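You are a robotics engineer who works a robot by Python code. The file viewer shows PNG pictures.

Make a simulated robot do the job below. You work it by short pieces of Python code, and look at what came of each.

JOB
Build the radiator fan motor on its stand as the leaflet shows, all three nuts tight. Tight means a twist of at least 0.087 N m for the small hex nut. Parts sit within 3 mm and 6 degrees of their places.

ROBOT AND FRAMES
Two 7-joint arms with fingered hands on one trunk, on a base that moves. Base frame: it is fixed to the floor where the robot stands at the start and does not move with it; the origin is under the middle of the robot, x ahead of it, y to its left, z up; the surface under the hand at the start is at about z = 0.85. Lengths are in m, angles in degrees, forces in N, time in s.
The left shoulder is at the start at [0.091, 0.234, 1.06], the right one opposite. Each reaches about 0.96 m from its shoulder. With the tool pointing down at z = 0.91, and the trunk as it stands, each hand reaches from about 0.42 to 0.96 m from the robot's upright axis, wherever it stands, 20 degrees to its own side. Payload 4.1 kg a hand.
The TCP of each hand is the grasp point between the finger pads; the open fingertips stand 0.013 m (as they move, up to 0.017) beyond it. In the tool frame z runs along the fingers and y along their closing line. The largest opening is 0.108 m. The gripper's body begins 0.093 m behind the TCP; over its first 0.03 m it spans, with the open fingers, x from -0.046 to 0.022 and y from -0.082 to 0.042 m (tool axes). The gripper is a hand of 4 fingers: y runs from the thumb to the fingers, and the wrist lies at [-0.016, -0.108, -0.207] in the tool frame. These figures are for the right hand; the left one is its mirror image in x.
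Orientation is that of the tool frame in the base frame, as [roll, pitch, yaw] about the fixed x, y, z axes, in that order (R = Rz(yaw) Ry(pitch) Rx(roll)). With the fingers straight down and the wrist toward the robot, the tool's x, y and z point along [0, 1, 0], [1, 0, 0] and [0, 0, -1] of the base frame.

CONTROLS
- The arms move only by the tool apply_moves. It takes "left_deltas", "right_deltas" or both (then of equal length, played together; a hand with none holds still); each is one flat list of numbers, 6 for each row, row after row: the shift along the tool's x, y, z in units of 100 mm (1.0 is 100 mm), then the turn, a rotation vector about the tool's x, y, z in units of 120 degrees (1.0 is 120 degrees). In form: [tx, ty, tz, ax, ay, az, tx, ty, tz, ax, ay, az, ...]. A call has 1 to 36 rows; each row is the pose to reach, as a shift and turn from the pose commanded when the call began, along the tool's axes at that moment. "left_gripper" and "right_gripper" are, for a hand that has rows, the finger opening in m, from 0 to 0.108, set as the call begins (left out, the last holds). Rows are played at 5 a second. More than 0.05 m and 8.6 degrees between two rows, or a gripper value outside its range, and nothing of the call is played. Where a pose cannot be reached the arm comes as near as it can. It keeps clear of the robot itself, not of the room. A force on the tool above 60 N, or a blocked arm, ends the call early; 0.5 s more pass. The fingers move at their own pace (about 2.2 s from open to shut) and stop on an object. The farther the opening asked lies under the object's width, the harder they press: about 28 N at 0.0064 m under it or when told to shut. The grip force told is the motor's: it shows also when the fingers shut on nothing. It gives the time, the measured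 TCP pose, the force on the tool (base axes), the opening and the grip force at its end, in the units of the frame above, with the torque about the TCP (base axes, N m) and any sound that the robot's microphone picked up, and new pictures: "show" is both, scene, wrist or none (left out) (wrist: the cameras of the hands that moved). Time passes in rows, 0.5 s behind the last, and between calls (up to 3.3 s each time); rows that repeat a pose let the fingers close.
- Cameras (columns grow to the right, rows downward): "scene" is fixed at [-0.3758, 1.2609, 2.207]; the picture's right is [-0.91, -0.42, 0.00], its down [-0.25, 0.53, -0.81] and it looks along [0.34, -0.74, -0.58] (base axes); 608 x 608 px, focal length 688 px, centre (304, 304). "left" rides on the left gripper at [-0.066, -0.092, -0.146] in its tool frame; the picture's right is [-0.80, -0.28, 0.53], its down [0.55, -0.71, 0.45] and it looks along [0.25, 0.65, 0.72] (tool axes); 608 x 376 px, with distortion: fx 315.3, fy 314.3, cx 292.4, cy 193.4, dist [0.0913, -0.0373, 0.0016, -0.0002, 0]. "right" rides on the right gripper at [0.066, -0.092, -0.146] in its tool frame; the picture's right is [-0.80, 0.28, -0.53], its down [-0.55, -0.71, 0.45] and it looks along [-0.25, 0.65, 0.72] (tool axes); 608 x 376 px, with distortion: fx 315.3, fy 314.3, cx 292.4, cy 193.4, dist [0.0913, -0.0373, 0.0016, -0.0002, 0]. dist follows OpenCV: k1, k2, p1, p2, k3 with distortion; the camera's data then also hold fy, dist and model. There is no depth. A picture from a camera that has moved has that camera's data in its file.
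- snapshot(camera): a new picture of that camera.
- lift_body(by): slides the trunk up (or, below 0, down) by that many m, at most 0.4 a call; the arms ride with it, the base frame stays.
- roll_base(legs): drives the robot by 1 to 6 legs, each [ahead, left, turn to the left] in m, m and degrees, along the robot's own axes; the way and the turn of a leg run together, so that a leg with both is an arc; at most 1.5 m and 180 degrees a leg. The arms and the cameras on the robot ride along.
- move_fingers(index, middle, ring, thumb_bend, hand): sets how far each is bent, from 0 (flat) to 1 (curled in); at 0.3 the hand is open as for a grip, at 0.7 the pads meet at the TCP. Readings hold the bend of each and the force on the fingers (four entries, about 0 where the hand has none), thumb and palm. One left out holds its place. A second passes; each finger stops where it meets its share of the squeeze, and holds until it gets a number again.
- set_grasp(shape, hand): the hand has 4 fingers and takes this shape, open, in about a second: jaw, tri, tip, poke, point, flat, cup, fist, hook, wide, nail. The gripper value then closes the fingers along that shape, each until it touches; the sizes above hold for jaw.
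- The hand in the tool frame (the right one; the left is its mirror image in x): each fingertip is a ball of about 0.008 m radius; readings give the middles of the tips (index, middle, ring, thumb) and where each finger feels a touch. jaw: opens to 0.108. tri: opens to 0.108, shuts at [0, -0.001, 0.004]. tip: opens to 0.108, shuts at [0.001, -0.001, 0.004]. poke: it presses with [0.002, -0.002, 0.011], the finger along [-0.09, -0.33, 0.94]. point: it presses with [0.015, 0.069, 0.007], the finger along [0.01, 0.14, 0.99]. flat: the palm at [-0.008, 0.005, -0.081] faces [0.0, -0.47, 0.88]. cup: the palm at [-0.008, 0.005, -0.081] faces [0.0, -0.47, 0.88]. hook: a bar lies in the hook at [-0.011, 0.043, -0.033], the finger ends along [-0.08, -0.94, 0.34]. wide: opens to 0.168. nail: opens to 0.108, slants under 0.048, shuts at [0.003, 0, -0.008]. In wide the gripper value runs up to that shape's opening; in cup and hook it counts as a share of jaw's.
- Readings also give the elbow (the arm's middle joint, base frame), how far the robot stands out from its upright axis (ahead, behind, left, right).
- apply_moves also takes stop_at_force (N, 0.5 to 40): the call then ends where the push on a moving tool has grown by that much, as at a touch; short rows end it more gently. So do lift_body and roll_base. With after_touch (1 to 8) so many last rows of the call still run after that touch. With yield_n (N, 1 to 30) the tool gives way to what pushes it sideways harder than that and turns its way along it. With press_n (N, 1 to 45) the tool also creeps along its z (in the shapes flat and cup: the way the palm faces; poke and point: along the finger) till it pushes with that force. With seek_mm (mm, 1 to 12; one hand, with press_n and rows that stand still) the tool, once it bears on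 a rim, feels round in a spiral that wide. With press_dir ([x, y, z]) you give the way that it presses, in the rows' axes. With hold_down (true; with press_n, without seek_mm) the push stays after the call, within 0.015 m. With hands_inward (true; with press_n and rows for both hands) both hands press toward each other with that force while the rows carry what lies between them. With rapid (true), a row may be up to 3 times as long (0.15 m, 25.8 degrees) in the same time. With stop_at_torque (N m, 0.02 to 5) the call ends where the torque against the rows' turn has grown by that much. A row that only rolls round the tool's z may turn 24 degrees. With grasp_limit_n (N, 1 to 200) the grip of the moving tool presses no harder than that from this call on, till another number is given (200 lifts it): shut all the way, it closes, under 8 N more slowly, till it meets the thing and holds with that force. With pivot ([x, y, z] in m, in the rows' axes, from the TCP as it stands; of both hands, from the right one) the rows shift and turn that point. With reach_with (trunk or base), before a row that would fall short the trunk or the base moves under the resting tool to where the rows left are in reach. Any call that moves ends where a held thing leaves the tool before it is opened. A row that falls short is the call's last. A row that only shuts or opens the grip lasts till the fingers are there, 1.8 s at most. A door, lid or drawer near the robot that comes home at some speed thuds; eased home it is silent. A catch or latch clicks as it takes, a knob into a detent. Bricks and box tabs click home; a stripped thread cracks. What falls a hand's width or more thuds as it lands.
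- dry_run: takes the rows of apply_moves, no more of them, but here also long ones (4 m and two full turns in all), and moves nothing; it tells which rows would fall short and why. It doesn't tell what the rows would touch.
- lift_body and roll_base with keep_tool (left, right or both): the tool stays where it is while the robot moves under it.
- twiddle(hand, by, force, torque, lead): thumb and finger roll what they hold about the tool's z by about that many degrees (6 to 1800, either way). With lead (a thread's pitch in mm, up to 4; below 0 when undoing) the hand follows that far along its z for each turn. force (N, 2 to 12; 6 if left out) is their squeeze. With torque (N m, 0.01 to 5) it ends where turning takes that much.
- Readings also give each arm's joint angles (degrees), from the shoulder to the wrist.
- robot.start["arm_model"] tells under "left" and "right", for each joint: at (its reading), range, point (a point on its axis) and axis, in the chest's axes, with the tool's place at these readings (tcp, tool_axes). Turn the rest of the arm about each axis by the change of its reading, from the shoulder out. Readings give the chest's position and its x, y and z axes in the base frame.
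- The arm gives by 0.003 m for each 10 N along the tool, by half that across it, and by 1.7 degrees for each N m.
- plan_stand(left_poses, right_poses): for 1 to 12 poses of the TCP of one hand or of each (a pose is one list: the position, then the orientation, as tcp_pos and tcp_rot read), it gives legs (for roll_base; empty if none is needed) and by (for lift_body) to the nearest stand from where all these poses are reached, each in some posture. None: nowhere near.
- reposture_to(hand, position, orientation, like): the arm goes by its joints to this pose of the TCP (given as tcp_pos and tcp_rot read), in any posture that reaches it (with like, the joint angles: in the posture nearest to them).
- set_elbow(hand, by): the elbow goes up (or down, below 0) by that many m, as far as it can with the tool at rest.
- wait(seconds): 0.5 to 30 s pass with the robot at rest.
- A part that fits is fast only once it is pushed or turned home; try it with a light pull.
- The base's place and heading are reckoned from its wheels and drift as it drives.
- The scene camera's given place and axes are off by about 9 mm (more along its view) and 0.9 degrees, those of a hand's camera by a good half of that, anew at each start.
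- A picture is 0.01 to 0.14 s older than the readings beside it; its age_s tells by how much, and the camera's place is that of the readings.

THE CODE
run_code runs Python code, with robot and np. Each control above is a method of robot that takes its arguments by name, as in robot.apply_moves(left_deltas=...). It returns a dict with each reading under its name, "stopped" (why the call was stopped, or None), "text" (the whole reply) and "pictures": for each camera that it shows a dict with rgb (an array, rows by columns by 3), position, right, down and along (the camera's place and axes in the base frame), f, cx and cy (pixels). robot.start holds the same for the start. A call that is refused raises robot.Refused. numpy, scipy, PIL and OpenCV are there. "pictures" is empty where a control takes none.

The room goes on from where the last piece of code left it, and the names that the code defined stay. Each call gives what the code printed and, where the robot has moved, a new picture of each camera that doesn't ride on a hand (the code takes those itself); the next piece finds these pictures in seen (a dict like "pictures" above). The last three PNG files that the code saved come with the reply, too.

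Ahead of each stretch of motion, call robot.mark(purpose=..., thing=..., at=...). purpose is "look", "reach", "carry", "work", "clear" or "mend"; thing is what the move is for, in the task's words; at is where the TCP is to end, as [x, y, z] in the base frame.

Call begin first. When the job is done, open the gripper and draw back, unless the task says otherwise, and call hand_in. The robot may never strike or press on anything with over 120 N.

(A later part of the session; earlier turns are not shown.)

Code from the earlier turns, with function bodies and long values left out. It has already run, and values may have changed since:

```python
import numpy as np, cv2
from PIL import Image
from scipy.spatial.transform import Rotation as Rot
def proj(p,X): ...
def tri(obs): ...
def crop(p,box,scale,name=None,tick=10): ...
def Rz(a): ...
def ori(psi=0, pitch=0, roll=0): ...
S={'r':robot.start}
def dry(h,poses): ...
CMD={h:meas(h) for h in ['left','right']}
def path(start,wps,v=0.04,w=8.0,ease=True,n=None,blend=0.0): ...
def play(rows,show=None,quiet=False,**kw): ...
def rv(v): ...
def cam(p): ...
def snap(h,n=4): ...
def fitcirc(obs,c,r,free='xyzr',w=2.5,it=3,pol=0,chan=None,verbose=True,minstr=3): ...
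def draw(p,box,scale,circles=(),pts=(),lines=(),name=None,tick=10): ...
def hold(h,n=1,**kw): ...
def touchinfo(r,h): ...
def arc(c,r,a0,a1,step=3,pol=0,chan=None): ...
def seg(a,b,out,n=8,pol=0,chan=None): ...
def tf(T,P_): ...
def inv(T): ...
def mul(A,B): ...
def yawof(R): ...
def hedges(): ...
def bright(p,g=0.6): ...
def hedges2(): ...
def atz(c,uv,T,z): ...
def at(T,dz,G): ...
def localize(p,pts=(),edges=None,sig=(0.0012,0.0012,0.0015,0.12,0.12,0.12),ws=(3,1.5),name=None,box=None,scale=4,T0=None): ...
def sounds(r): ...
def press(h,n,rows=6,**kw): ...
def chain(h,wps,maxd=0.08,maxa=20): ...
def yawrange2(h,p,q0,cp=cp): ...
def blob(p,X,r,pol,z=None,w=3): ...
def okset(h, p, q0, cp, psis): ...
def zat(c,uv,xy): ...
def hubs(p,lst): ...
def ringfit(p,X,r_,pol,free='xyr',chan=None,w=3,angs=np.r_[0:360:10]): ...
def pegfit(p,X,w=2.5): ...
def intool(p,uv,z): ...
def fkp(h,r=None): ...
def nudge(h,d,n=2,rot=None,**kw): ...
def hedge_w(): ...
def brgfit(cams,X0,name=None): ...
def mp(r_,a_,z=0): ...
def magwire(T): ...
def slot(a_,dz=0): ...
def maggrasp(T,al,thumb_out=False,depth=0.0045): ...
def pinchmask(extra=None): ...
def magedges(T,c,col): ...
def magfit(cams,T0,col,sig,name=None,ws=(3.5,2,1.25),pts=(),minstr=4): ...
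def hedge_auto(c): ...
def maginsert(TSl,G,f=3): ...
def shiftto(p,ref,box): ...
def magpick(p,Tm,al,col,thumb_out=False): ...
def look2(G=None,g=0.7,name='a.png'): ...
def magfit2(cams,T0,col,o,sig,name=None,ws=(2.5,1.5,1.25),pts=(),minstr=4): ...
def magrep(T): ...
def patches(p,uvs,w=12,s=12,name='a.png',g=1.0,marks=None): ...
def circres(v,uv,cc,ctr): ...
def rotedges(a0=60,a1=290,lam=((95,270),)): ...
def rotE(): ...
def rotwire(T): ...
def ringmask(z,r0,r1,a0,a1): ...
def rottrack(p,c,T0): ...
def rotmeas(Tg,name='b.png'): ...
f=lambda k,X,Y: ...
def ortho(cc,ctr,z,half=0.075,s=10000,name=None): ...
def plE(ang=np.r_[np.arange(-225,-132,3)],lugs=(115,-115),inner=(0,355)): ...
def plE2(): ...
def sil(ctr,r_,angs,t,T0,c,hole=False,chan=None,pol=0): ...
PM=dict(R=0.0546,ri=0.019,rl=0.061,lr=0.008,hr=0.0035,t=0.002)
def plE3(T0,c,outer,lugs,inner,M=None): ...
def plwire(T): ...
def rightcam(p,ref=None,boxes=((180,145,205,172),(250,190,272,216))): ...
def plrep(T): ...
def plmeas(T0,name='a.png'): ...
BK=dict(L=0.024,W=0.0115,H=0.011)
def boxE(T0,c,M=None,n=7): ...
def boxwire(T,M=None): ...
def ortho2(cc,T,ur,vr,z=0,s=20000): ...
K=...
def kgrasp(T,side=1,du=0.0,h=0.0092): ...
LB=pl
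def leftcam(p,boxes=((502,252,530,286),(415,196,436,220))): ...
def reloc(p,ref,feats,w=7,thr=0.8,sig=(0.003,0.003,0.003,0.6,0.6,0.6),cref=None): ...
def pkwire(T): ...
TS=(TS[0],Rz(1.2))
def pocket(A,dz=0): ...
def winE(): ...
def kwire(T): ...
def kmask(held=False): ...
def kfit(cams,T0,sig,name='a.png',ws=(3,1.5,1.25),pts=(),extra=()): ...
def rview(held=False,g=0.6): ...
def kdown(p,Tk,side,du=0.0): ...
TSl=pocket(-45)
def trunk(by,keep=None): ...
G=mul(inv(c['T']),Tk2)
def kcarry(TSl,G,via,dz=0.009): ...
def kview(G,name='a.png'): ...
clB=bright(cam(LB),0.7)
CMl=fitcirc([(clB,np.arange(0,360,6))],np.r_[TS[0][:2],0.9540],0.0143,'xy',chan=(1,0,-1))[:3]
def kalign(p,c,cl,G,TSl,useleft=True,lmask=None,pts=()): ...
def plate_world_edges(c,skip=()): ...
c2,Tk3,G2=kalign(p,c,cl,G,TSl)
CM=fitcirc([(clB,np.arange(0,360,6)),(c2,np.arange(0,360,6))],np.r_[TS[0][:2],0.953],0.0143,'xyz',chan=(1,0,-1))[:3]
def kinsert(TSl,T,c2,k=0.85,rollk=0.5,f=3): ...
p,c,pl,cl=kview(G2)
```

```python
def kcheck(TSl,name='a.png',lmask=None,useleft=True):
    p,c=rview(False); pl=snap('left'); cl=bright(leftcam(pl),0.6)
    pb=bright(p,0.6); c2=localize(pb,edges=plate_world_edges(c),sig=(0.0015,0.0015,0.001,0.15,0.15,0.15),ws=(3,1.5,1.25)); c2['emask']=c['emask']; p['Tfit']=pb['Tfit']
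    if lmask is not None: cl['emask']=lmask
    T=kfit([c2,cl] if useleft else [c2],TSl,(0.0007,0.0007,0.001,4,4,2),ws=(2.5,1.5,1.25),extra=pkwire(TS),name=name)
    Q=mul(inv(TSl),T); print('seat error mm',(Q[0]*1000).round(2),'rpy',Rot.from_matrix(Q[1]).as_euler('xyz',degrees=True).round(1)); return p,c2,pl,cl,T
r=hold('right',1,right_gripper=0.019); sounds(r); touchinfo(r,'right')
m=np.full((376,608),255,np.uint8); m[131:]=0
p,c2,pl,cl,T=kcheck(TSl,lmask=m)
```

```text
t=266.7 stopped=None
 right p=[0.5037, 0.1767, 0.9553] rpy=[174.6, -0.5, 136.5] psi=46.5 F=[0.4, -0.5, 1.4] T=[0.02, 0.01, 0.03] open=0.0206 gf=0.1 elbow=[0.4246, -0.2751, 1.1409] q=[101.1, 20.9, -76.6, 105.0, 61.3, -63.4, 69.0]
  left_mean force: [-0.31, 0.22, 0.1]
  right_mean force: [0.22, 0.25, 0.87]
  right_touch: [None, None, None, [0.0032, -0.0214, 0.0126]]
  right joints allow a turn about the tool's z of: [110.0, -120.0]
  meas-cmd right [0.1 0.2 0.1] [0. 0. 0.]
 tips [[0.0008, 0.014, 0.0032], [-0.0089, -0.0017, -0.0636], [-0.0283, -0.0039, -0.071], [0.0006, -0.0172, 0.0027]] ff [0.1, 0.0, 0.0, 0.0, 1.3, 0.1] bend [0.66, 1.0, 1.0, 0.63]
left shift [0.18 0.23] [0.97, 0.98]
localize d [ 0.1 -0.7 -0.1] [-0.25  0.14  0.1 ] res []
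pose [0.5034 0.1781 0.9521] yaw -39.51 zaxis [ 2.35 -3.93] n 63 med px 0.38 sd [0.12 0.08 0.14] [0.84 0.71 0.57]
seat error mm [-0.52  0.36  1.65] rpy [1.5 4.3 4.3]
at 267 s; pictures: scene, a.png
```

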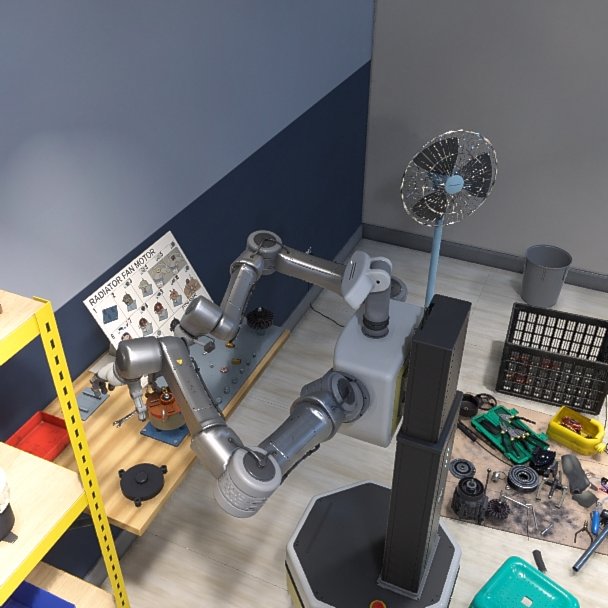

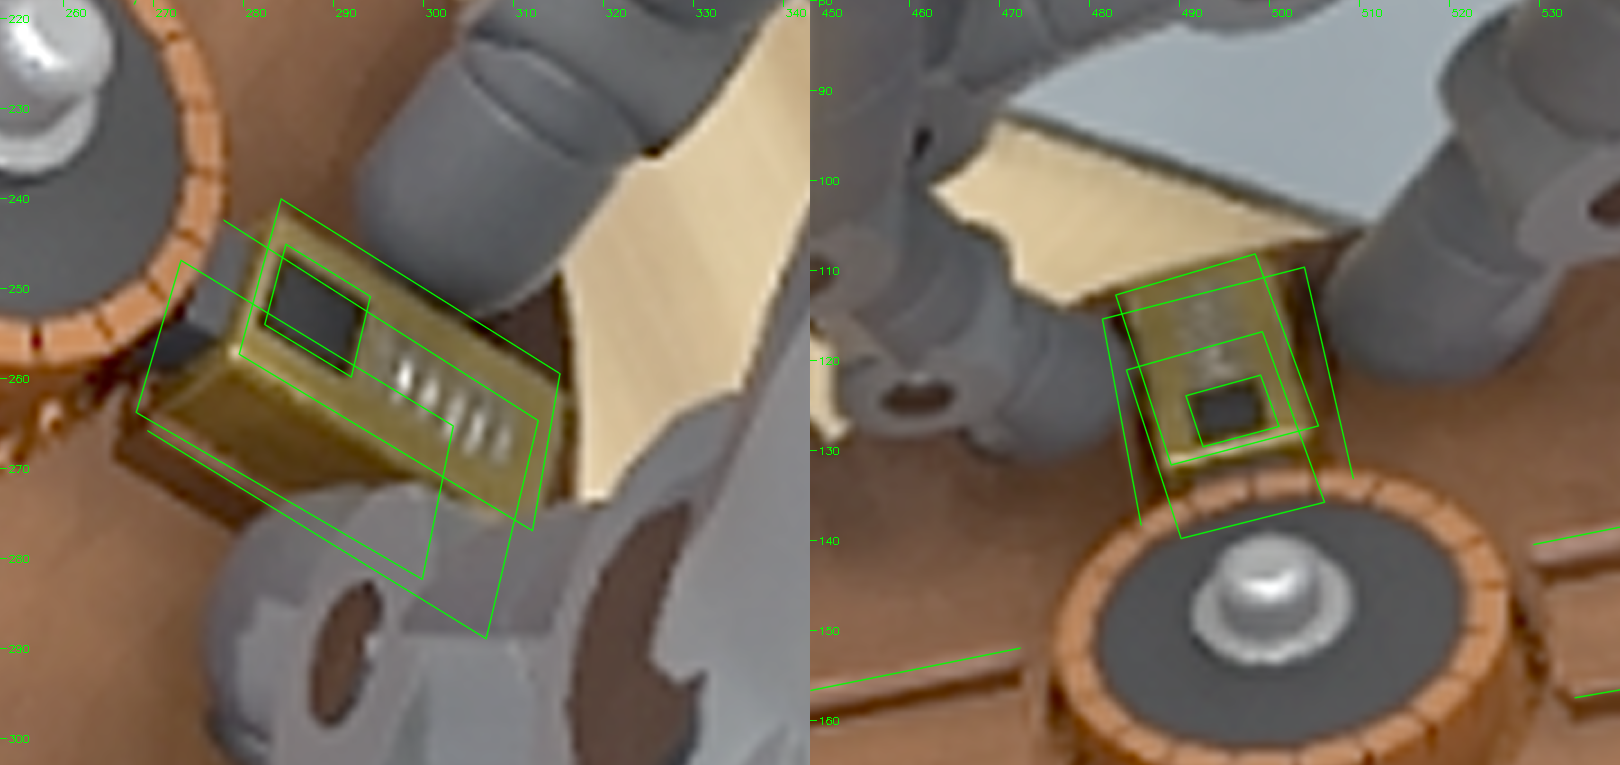

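```python
b1=(260,228,324,292); b2=(470,92,520,142)
Image.fromarray(np.vstack([np.hstack([draw(c2,b1,12.5),draw(cl,b2,16)]),np.hstack([draw(c2,b1,12.5,lines=kwire(TSl)),draw(cl,b2,16,lines=kwire(TSl))])])).save('a.png')
```

```text
at 267 s; pictures: a.png
```

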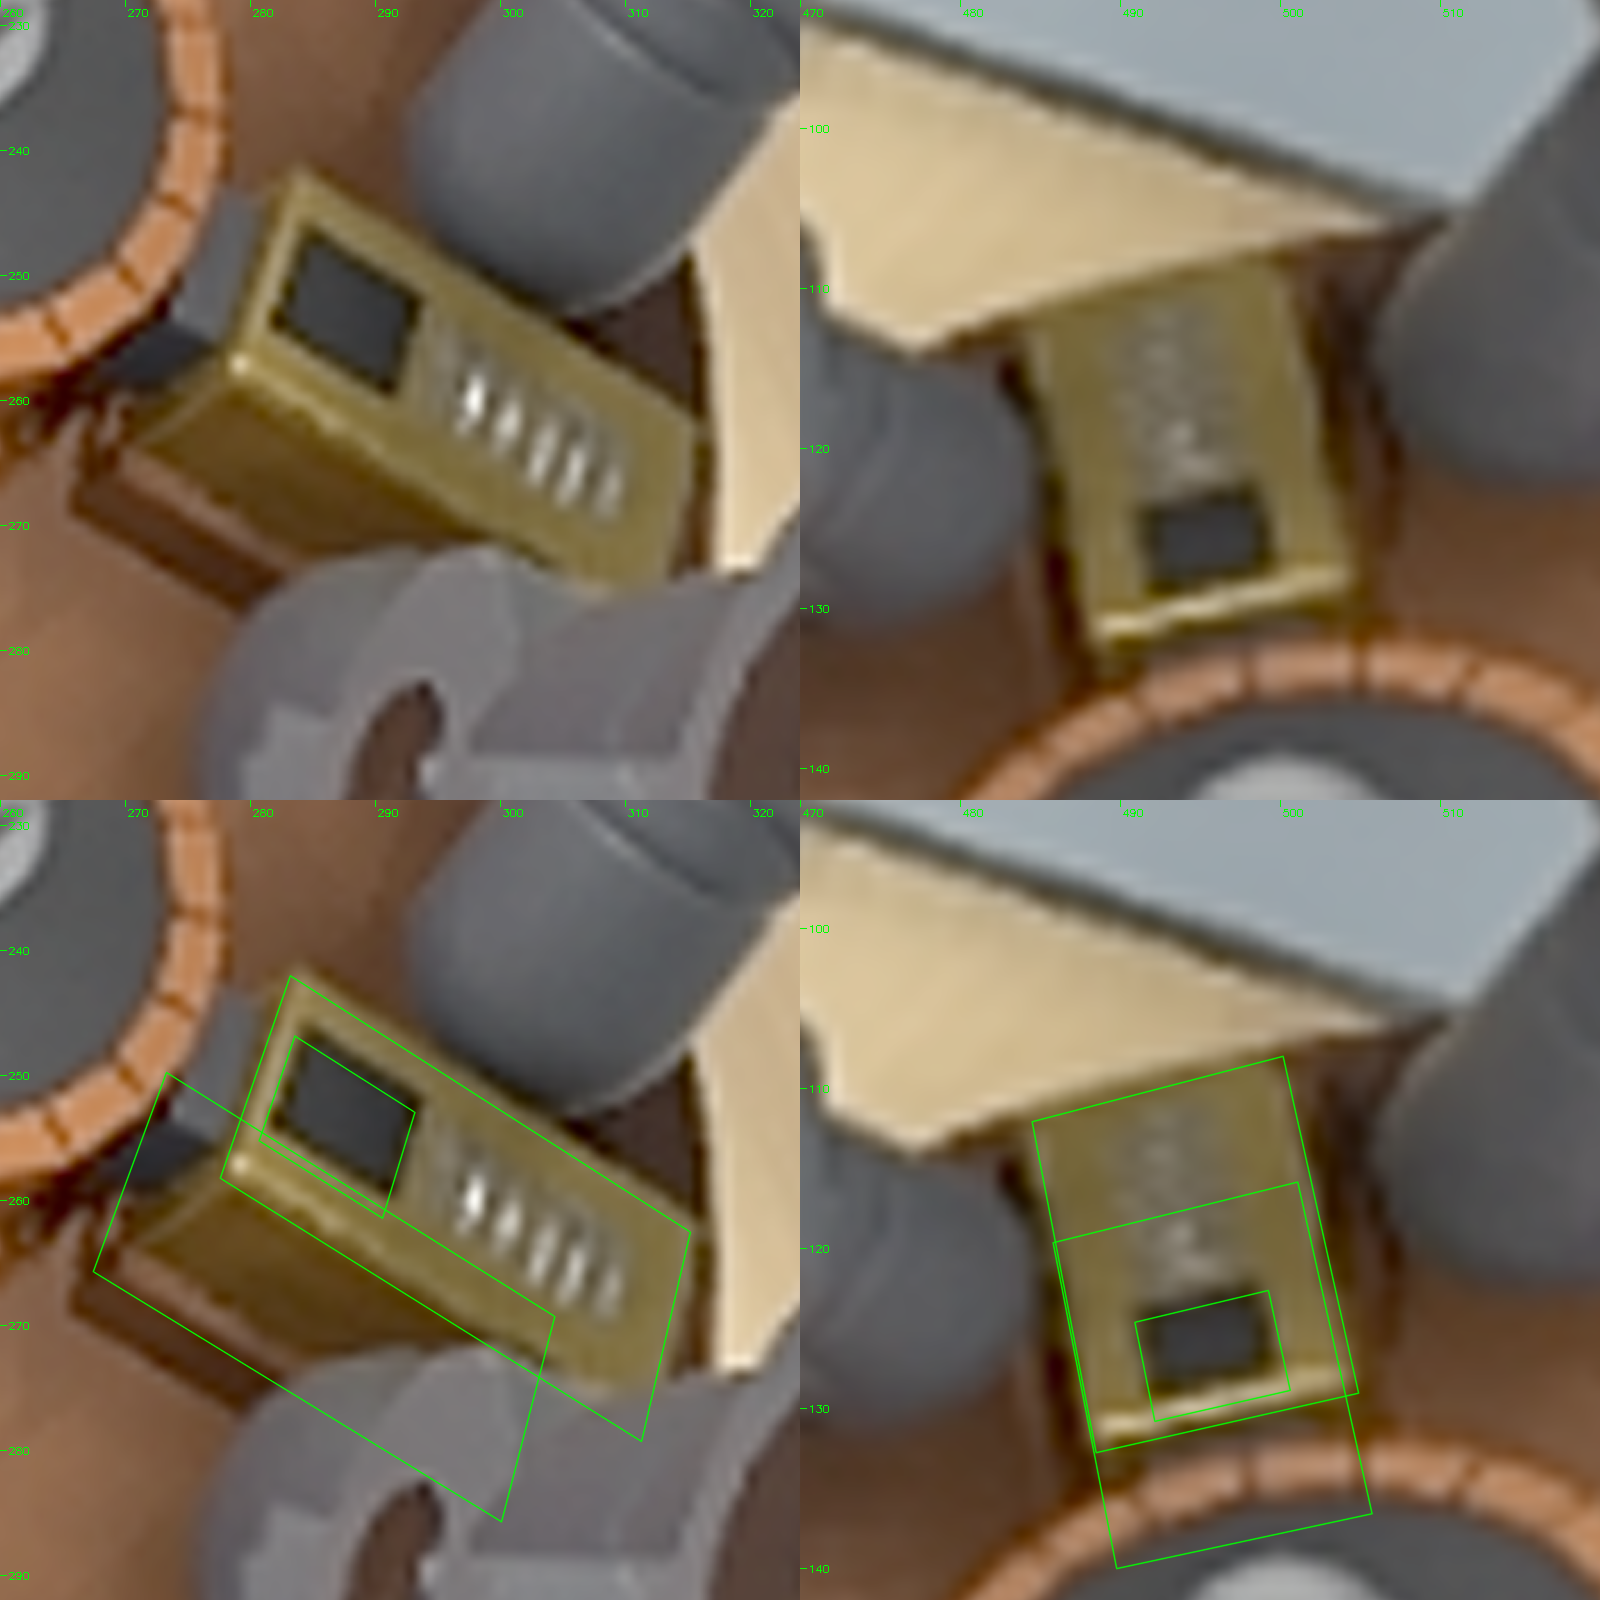

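```python
KS={-45:(p,pl)}
X,res=tri([(c2,np.array([291.3,290.3])),(cl,np.array([535.0,102.0]))]); print('thumb IP hub',tf(inv(c2['T']),X).round(4),res)
def kgrasp(T,side=1,du=0.0,h=0.0092):
    Rr=ori(yawof(T[1])+90*side,2.0); P_=tf(T,np.array([du,0,h-BK['H']]))[0]
    return P_-Rr@np.array([0.001,0.0,0.0037]),Rr
def kreach(k,side,via,du=0.0):
    P,Rr=kgrasp(K[k],side,du); p0,R_=CMD['right']
    wps=[(p0+[0,0,0.02],R_),(np.r_[p0[0],p0[1]-0.008,0.998],R_)]+via+[(P+[0,0.004,0.075],Rr),(P+[0,0,0.043],Rr)]
    ps=path(CMD['right'],wps,0.036,8.2,blend=0.6)+[(P+[0,0,0.036],Rr),(P+[0,0,0.033],Rr)]
    t=dry('right',ps+[(P,Rr)]); print(len(ps),t[:200]); assert t.startswith('every row')
    robot.mark(purpose='reach',thing='carbon brush',at=P.tolist())
    r=play({'right':ps},right_gripper=0.022)
    p,c=rview(); T=kfit([c],K[k],(0.003,0.003,0.0002,0.05,0.05,1)); print(((T[0]-K[k][0])*1000).round(1)); return p,c,T
p,c,Tk=kreach(1,1,[(np.array([0.465,0.03,0.995]),ori(88))],du=-0.001)
pl=snap('left'); cl=bright(leftcam(pl),0.6); Image.fromarray(np.hstack([draw(cl,b2,16),draw(cl,b2,16,lines=kwire(TSl))])).save('b.png')
```

```text
thumb IP hub [[ 0.0063 -0.0258 -0.013 ]] [array([ 2.1, -0.2]), array([0.7, 1.1])]
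14 every row is in reach
right fingertips at the last pose, as now bent (base frame): [[0.436, -0.079, 0.866], [0.452, -0.093, 0.933], [0.47, -0.088, 0.939], [0.448, -0.108, 0.865]]
t=269.8 stopped=None
 right p=[0.4408, -0.093, 0.9023] rpy=[177.8, -0.3, -157.8] psi=112.2 F=[1.3, -0.3, -0.8] T=[-0.03, -0.02, 0.03] open=0.0252 gf=0.1 elbow=[0.3736, -0.5129, 1.066] q=[77.6, 52.6, -56.6, 121.4, 115.3, -65.7, -29.7]
  right joints allow a turn about the tool's z of: [170.0, -170.0]
  meas-cmd right [ 0.7 -1.6  0.2] [0.07 0.35 0.5 ]
pose [ 0.4405 -0.0912  0.8677] yaw 22.26 zaxis [-0.  0.] n 33 med px 0.23 sd [0.11 0.15 0.2 ] [0.05 0.05 0.6 ]
[ 0.5  0.1 -0. ]
left shift [0.24 0.39] [0.95, 0.98]
at 270 s; pictures: scene, a.png, b.png
```

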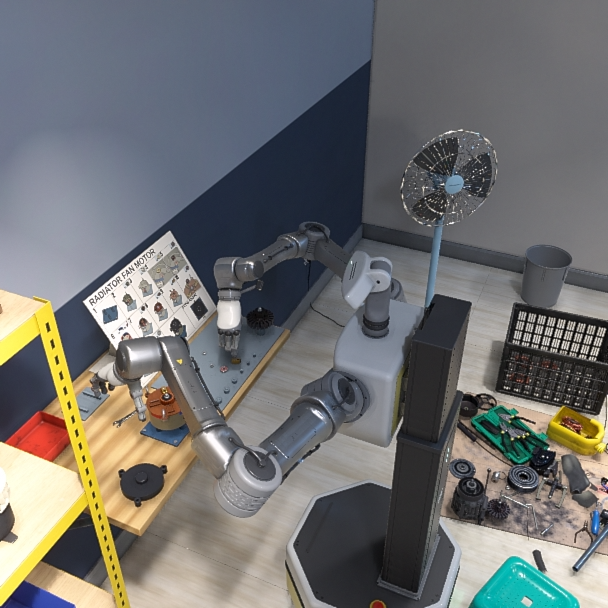

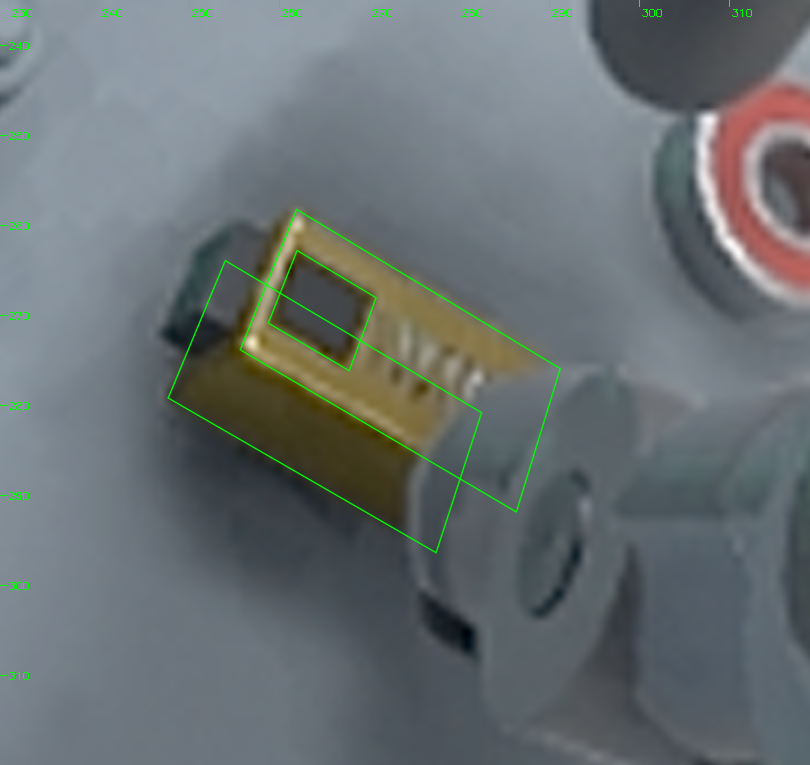

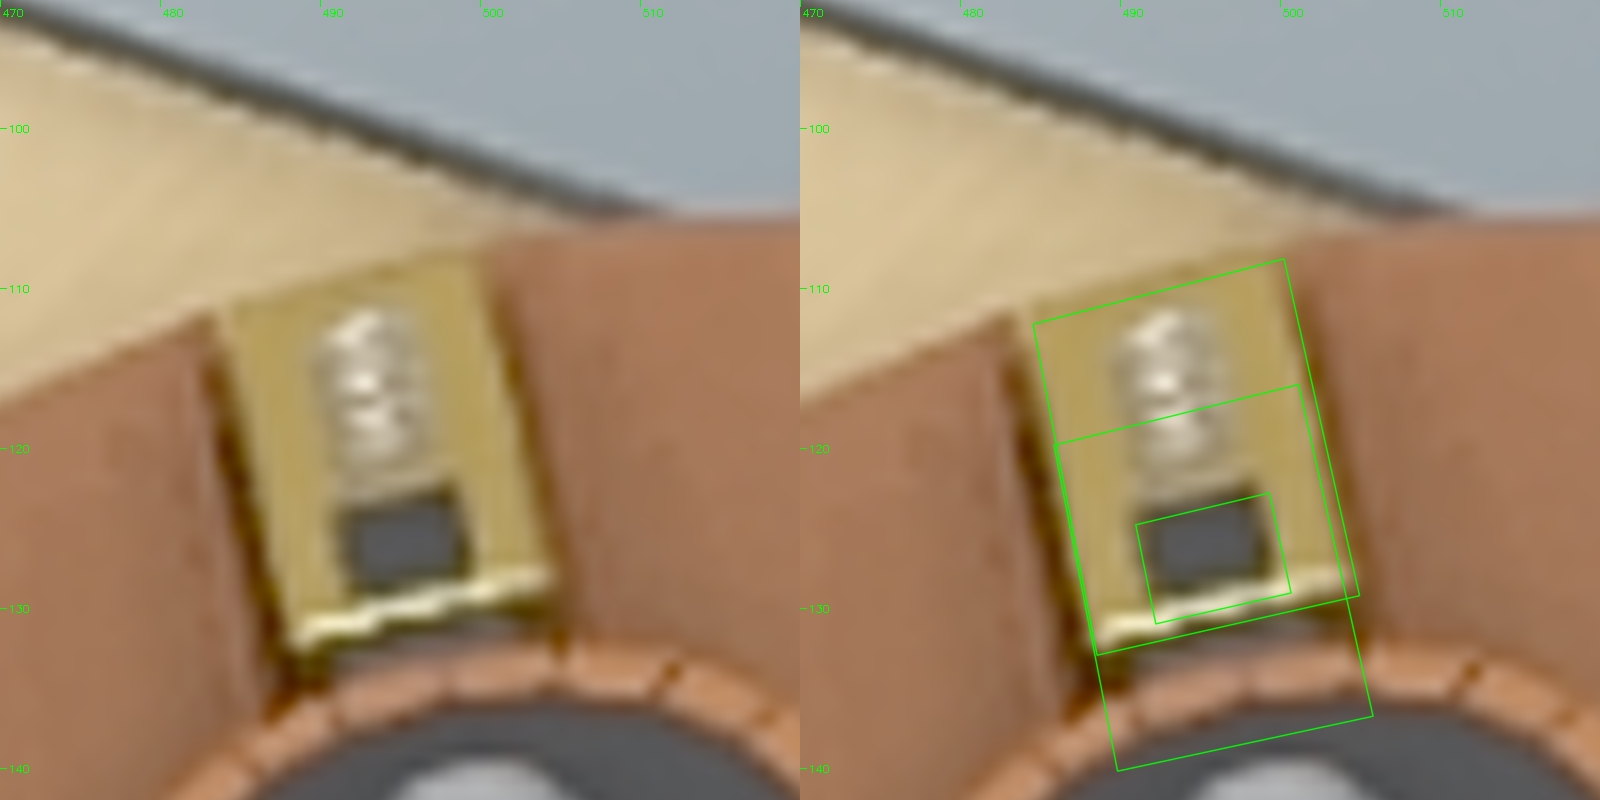

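```python
import inspect
robot.mark(purpose='reach',thing='carbon brush',at=kgrasp(Tk,1,-0.001)[0].tolist())
p,c,Tk,e=kdown(p,Tk,1,du=-0.001)
touchinfo(S['r'],'right')
```

```text
track [ 1.  -1.9  0.9]
[ 0.4406 -0.0914  0.8691]
t=271.6 stopped=None
 right p=[0.4413, -0.0917, 0.8697] rpy=[177.8, -0.1, -157.5] psi=112.5 F=[0.2, -0.9, 1.0] T=[-0.06, -0.02, 0.02] open=0.0252 gf=0.0 elbow=[0.3719, -0.514, 1.0493] q=[74.4, 51.5, -59.4, 121.9, 111.0, -63.5, -31.2]
  right_touch: [None, None, None, [0.0028, -0.0232, 0.0128]]
  right joints allow a turn about the tool's z of: [170.0, -170.0]
  meas-cmd right [ 0.7 -0.3  0.6] [0.15 0.17 0.24]
pose [ 0.4407 -0.0906  0.8672] yaw 22.03 zaxis [-0.  0.] n 31 med px 0.39 sd [0.13 0.37 0.44] [0.05 0.05 0.58]
err [-1.3  1.  -1.6] tool [0.9 1.4 1.7]
 tips [[0.0012, 0.0188, 0.0036], [-0.0089, -0.0039, -0.0509], [-0.0268, -0.0083, -0.0597], [-0.0004, -0.0185, 0.0028]] ff [0.0, 0.0, 0.0, 0.1, 1.6, 0.0] bend [0.62, 0.93, 0.95, 0.61]
at 272 s; pictures: scene, a.png
```

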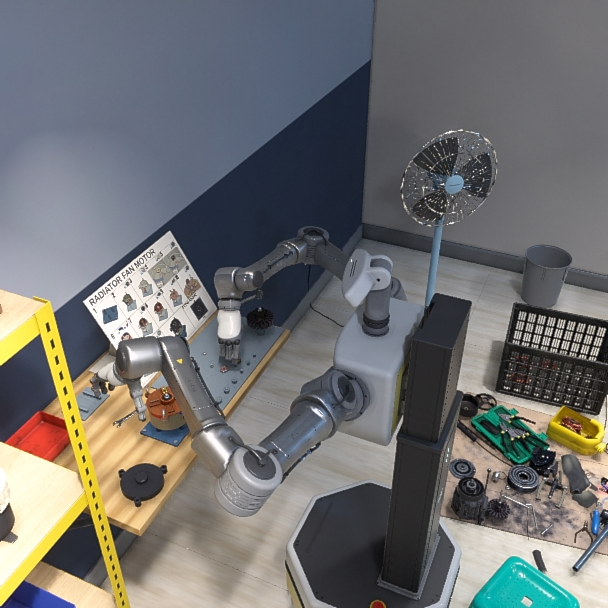

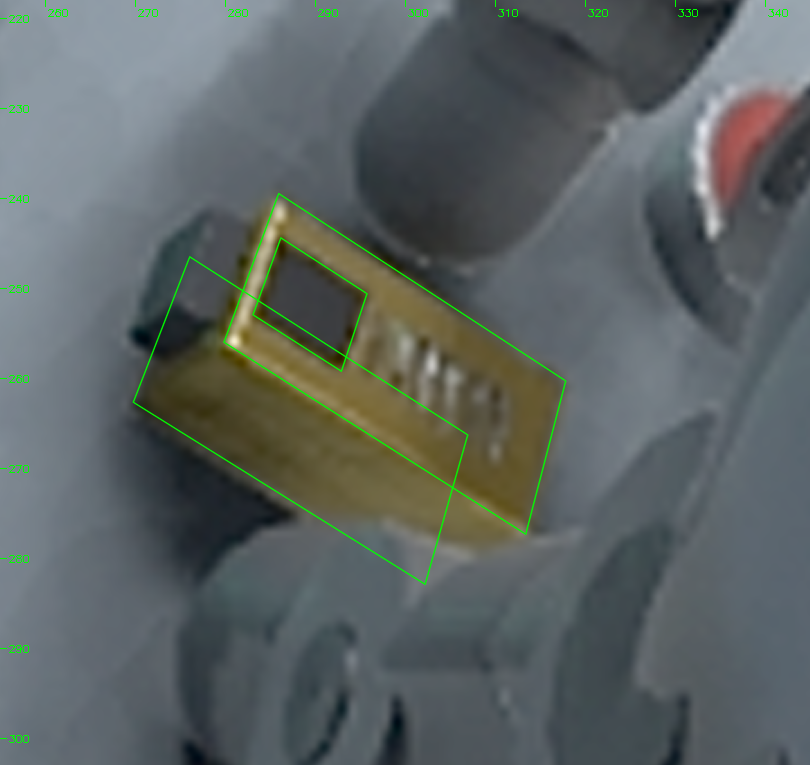

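```python
p0,R_=CMD['right']
r=play({'right':[(p0+[-0.0005,0.0006,-0.0008],R_)]*3},right_gripper=0.0,grasp_limit_n=9); touchinfo(r,'right')
assert 0.007<r['right_opening']<0.014
robot.mark(purpose='carry',thing='carbon brush',at=(pocket(45)[0]+[0,0,0.002]).tolist())
p0,R_=CMD['right']
r=play({'right':[(p0+[0,0,z],R_) for z in (0.0012,0.003,0.007,0.012)]}); touchinfo(r,'right')
p,c=rview(True); print(G[0].round(4),Rot.from_matrix(G[1]).as_euler('xyz',degrees=True).round(1))
Gn=mul(inv((p0,R_)),Tk); print(Gn[0].round(4),Rot.from_matrix(Gn[1]).as_euler('xyz',degrees=True).round(1))
T=kfit([c],mul(c['T'],Gn),(0.001,0.001,0.001,3,3,2))
G1=mul(inv(c['T']),T); print(G1[0].round(4),Rot.from_matrix(G1[1]).as_euler('xyz',degrees=True).round(1))
```

```text
t=272.6 stopped=None
 right p=[0.441, -0.0912, 0.8702] rpy=[178.2, 0.0, -157.5] psi=112.5 F=[1.0, -2.6, 7.1] T=[-0.13, -0.09, 0.04] open=0.0076 gf=0.1 elbow=[0.3732, -0.5101, 1.0517] q=[74.6, 51.4, -59.5, 122.0, 110.8, -63.6, -30.9]
  left_mean force: [-0.29, 0.07, -0.19]
  right_mean force: [1.3, -1.49, 5.64]
  right_touch: [None, None, None, [0.0042, -0.0191, 0.0129]]
  right joints allow a turn about the tool's z of: [170.0, -170.0]
  meas-cmd right [ 0.9 -0.4  1.9] [-0.18 -0.08  0.24]
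 tips [[0.0009, 0.0135, 0.0047], [-0.0089, -0.0039, -0.0509], [-0.0268, -0.0083, -0.0597], [0.0002, -0.0147, 0.0039]] ff [0.2, 0.1, 0.0, 0.0, 6.7, 0.0] bend [0.65, 0.93, 0.95, 0.66]
t=273.9 stopped=None
 right p=[0.4403, -0.0899, 0.8803] rpy=[177.9, 0.0, -157.5] psi=112.5 F=[-0.4, -0.5, -0.3] T=[0.0, 0.01, 0.0] open=0.0037 gf=8.9 elbow=[0.3725, -0.513, 1.0547] q=[75.2, 51.6, -58.6, 121.9, 111.9, -64.1, -30.7]
  right_touch: [[0.0012, 0.0059, 0.0054], None, None, [0.0014, -0.0056, 0.0032]]
  right joints allow a turn about the tool's z of: [170.0, -170.0]
  meas-cmd right [0.2 0.9 0. ] [0.09 0.04 0.24]
 tips [[0.0017, 0.0105, 0.0047], [-0.009, -0.0038, -0.0604], [-0.0273, -0.0064, -0.0692], [-0.0006, -0.0118, 0.0034]] ff [9.6, 0.0, 0.0, 0.0, 9.6, 0.0] bend [0.66, 0.99, 1.0, 0.68]
[0.0019 0.0003 0.0017] [ 177.1   -1.2 -179.4]
[-0.0006 -0.0001  0.0011] [ 178.     0.  -179.8]
pose [ 0.4397 -0.0904  0.878 ] yaw 21.79 zaxis [-2.48  3.07] n 22 med px 0.28 sd [0.15 0.6  0.74] [1.33 1.6  1.23]
[ 0.0013 -0.      0.0022] [ 174.2    1.2 -179.4]
at 274 s; pictures: scene, a.png
```

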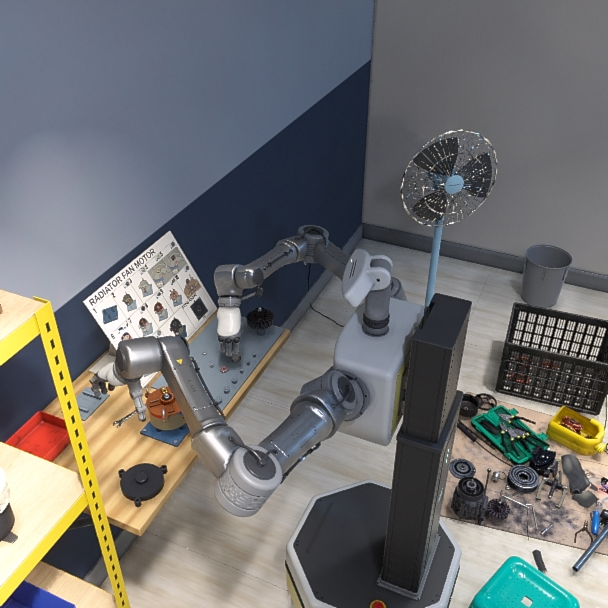

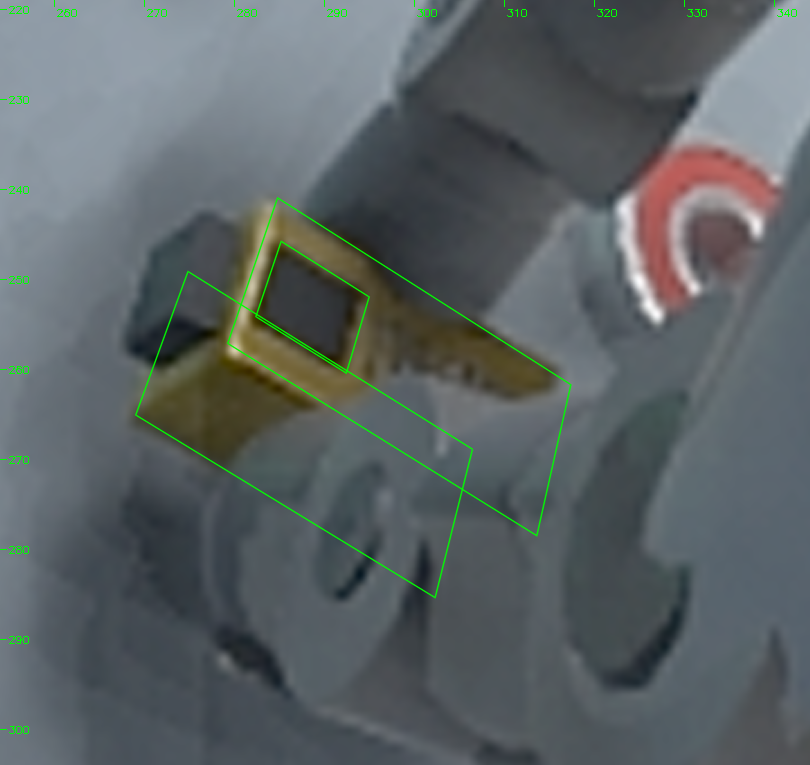

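```python
G=(np.array([0.0014,0.0001,0.0021]),Rot.from_euler('xyz',[175.0,0.6,-179.4],degrees=True).as_matrix())
TSl=pocket(45); Ph,Rh=at(TSl,0.009,G); p0,R_=CMD['right']
via=[(p0+[0.002,0.004,0.04],R_),(np.array([0.462,0.02,0.99]),ori(120,3)),(np.array([0.49,0.15,1.005]),ori(131,4))]
r=kcarry(TSl,G,via)
p,c,pl,cl=kview(G)
```

```text
[0.5037 0.225  0.9615] -223.14996108936296
15 every row is in reach
right fingertips at the last pose, as now bent (base frame): [[0.493, 0.232, 0.947], [0.517, 0.227, 1.011], [0.531, 0.238, 1.019], [0.512, 0.218, 0.947]]
t=277.6 stopped=None
 right p=[0.5066, 0.2272, 0.9602] rpy=[174.8, -0.8, -133.1] psi=136.8 F=[-1.4, -0.2, -0.6] T=[-0.02, 0.03, 0.03] open=0.0031 gf=9.3 elbow=[0.362, -0.088, 1.126] q=[107.2, -8.6, -51.2, 28.5, 120.9, -93.3, -72.2]
  right_touch: [[0.0017, 0.0058, 0.0054], None, None, [0.0011, -0.0068, 0.0034]]
  right joints allow a turn about the tool's z of: [110.0, 0.0]
  meas-cmd right [ 2.9  2.2 -1.3] [-0.05  0.32  0.05]
 tips [[0.0017, 0.0105, 0.0047], [-0.0094, -0.0029, -0.0633], [-0.0272, -0.0036, -0.0709], [-0.0006, -0.0118, 0.0034]] ff [9.7, 0.1, 0.0, 0.1, 9.7, 0.1] bend [0.66, 1.0, 1.0, 0.68]
left shift [-0.03  0.38] [0.97, 0.72]
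at 278 s; pictures: scene, a.png
```

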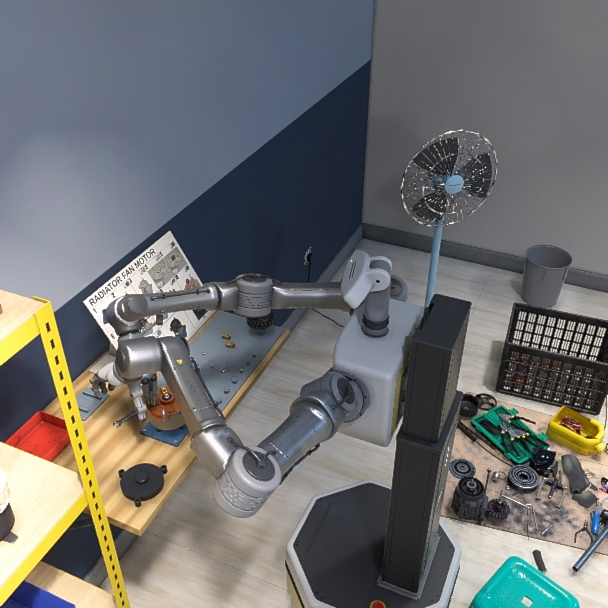

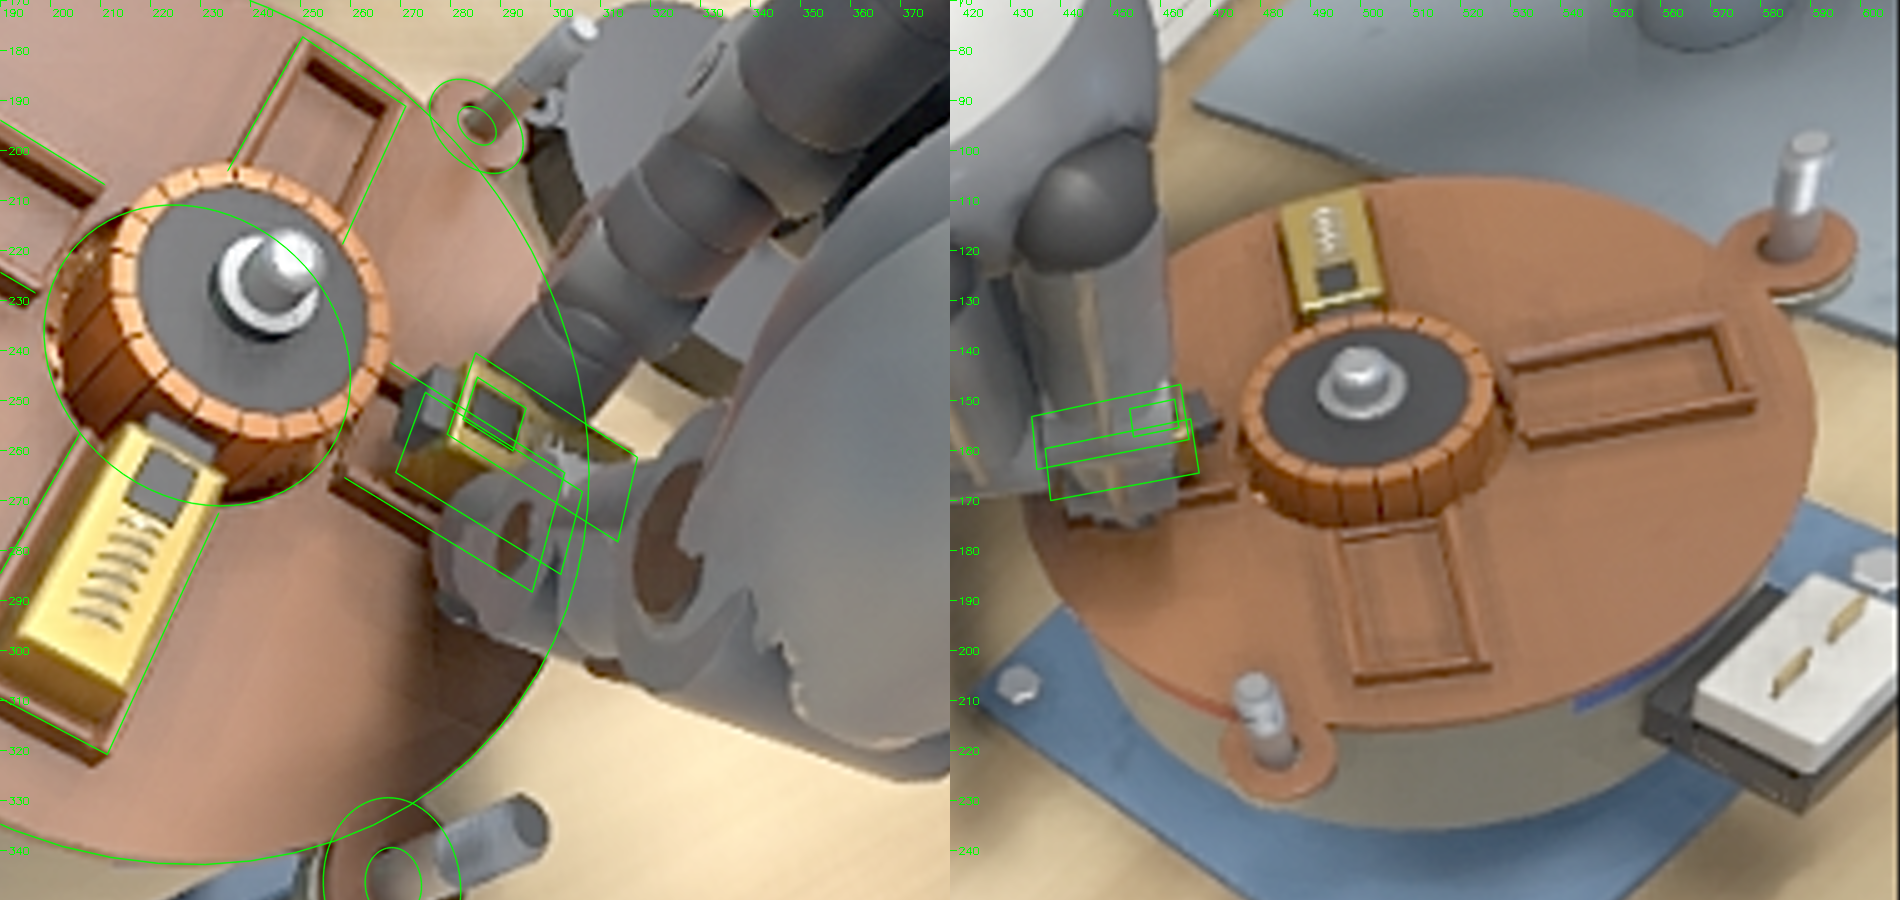

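```python
c2,T,G2=kalign(p,c,cl,G,TSl,useleft=False)
print(G2[0].round(4),Rot.from_matrix(G2[1]).as_euler('xyz',degrees=True).round(1))
cl.pop('emask',None)
T4=kfit([c2,cl],pocket(-45),(0.001,0.001,0.001,4,4,2),name='b.png',ws=(2.5,1.5,1.25),extra=pkwire(TS))
Q=mul(inv(pocket(-45)),T4); print('K4 seat error mm',(Q[0]*1000).round(2),'rpy',Rot.from_matrix(Q[1]).as_euler('xyz',degrees=True).round(1))
```

```text
localize d [-0.1 -0.1 -0.4] [ 0.01 -0.18  0.05] res []
pose [0.5057 0.2268 0.9575] yaw 47.38 zaxis [-0.06  1.16] n 26 med px 0.44 sd [0.19 0.44 0.52] [1.29 1.44 1.25]
bottom in pocket frame [ 3.97 -0.56  7.05] rpy [-0.8  0.8  1.2]
[0.0011 0.0002 0.0024] [174.1  -0.2 179.6]
pose [0.5034 0.1771 0.9528] yaw -43.05 zaxis [-7.25 -3.09] n 86 med px 0.26 sd [0.08 0.08 0.12] [0.67 0.69 0.34]
K4 seat error mm [ 0.14 -0.39  2.32] rpy [ 7.2 -3.2  0.8]
at 278 s; pictures: a.png, b.png
```

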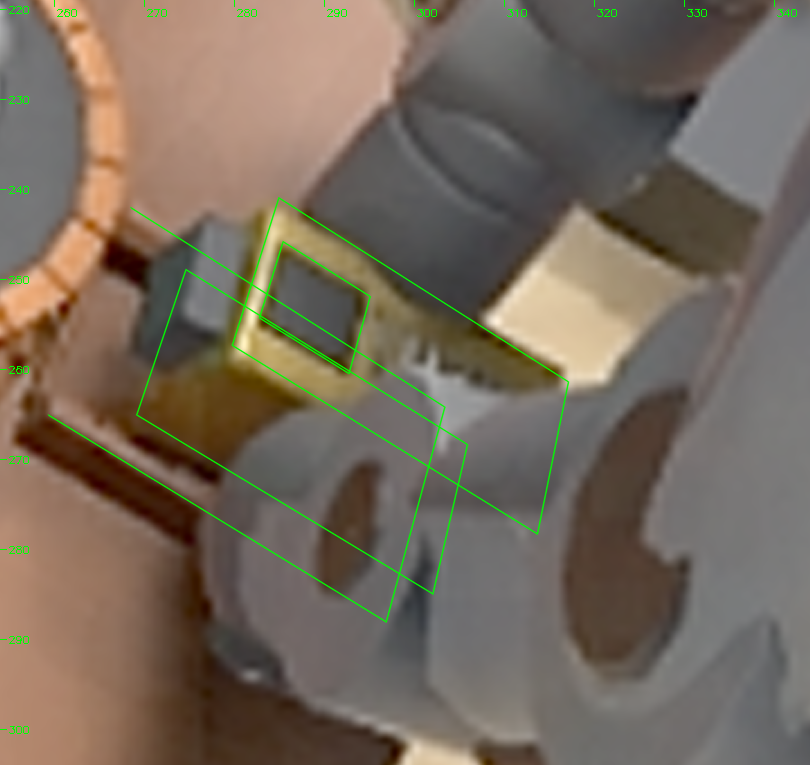

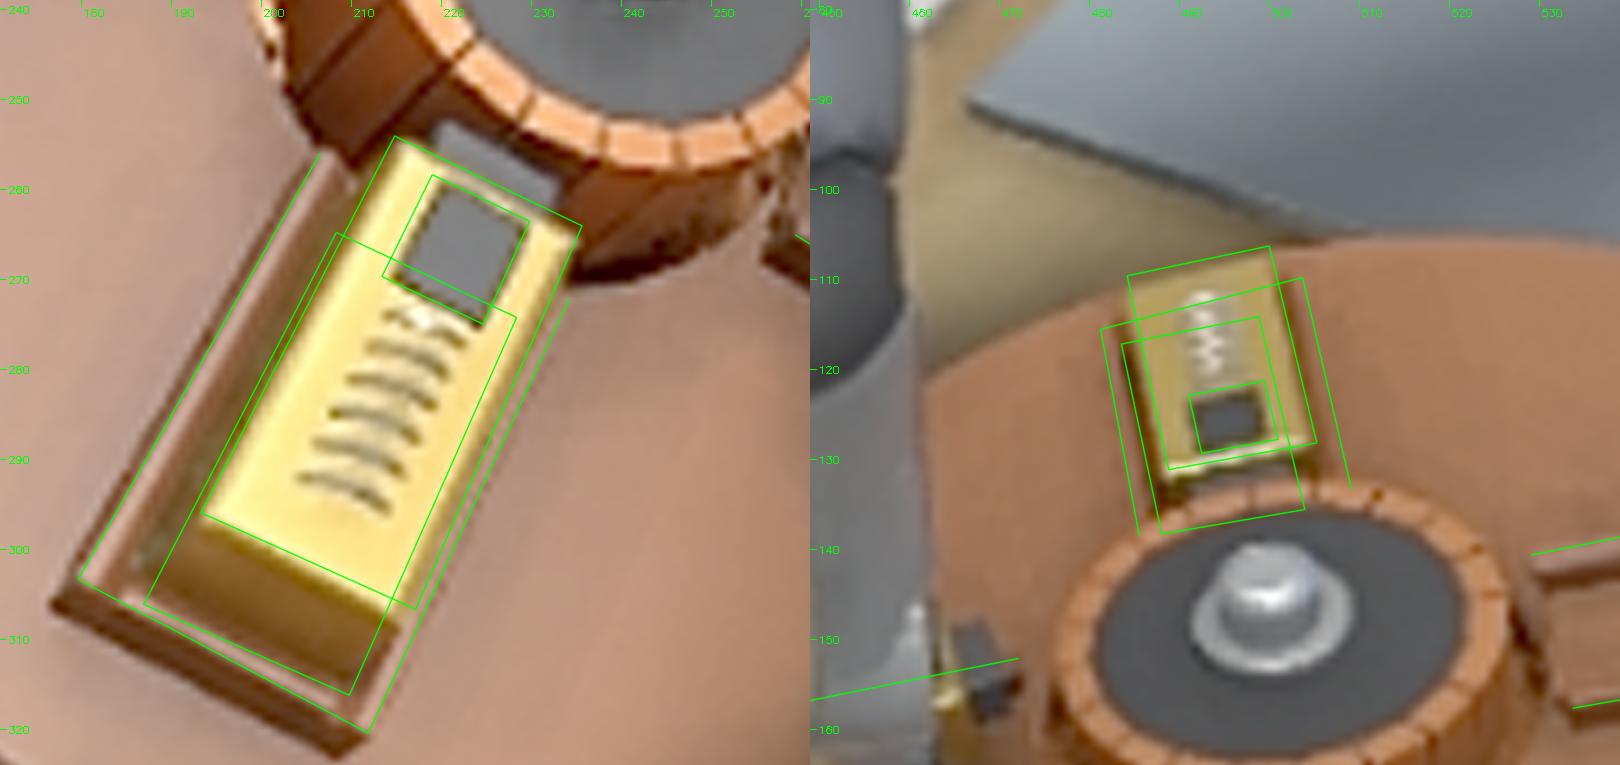

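```python
ims=[]
for c_,b in ((c2,(170,240,250,330)),(cl,(465,90,525,157.5))):
    s=810/(b[3]-b[1])
    ims.append(draw(c_,b,s,lines=kwire(pocket(-45))+pkwire(TS)))
Image.fromarray(np.hstack([i[:810] for i in ims])).save('a.png')
ims=[]
for c_,b in ((bright(cam(p),1.0),(170,240,250,330)),(dict(cl,rgb=pl['rgb']),(465,90,525,157.5))):
    s=810/(b[3]-b[1])
    ims.append(crop(c_,b,s,tick=5))
Image.fromarray(np.hstack([i[:810] for i in ims])).save('b.png')
Image.fromarray(np.hstack([draw(c2,(170,165,330,345),5,lines=pkwire(TS)+plwire(TS)),draw(cl,(418,70,608,250),5,lines=pkwire(TS)+plwire(TS))])).save('c.png')
print(c2['position'],cl['position'])
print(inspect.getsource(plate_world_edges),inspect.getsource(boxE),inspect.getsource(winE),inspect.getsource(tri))
```

```text
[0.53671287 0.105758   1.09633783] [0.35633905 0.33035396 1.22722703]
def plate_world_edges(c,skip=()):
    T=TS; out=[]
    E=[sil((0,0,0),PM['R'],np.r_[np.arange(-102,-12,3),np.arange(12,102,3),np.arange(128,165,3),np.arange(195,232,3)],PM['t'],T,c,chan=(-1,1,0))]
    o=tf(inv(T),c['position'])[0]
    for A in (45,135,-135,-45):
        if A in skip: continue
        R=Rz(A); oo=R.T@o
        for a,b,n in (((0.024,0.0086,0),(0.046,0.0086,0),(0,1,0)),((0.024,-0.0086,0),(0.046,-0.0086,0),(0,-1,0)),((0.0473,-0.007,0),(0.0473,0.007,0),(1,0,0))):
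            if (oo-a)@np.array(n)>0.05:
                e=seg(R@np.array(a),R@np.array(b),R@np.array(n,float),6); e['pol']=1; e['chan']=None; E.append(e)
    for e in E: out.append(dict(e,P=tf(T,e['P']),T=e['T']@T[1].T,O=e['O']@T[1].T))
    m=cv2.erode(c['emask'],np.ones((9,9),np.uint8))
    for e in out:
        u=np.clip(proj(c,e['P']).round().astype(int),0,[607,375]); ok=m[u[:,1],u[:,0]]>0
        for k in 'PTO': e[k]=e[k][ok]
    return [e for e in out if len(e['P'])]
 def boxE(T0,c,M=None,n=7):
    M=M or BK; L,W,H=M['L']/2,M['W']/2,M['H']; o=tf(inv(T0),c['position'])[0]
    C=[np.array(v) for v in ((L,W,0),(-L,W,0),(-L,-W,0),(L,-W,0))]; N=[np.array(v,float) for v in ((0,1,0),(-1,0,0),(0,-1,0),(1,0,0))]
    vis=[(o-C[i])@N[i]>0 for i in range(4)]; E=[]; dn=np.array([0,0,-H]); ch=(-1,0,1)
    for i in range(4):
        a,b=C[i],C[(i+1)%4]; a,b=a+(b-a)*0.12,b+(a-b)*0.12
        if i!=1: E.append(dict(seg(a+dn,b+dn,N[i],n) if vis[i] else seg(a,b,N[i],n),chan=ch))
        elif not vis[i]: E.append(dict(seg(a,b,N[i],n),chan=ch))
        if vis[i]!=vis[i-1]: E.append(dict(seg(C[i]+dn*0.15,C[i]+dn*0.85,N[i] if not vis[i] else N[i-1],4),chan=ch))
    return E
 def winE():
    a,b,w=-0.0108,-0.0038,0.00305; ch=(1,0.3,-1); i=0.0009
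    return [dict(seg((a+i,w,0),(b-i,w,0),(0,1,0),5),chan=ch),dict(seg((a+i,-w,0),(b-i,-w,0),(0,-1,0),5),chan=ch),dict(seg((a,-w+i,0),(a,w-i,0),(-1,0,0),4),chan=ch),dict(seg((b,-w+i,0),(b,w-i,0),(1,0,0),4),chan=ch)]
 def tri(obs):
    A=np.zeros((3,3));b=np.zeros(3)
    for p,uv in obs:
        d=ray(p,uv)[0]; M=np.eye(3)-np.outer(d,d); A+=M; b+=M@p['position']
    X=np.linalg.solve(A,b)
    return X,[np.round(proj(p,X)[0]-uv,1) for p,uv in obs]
at 278 s; pictures: a.png, b.png, c.png
```

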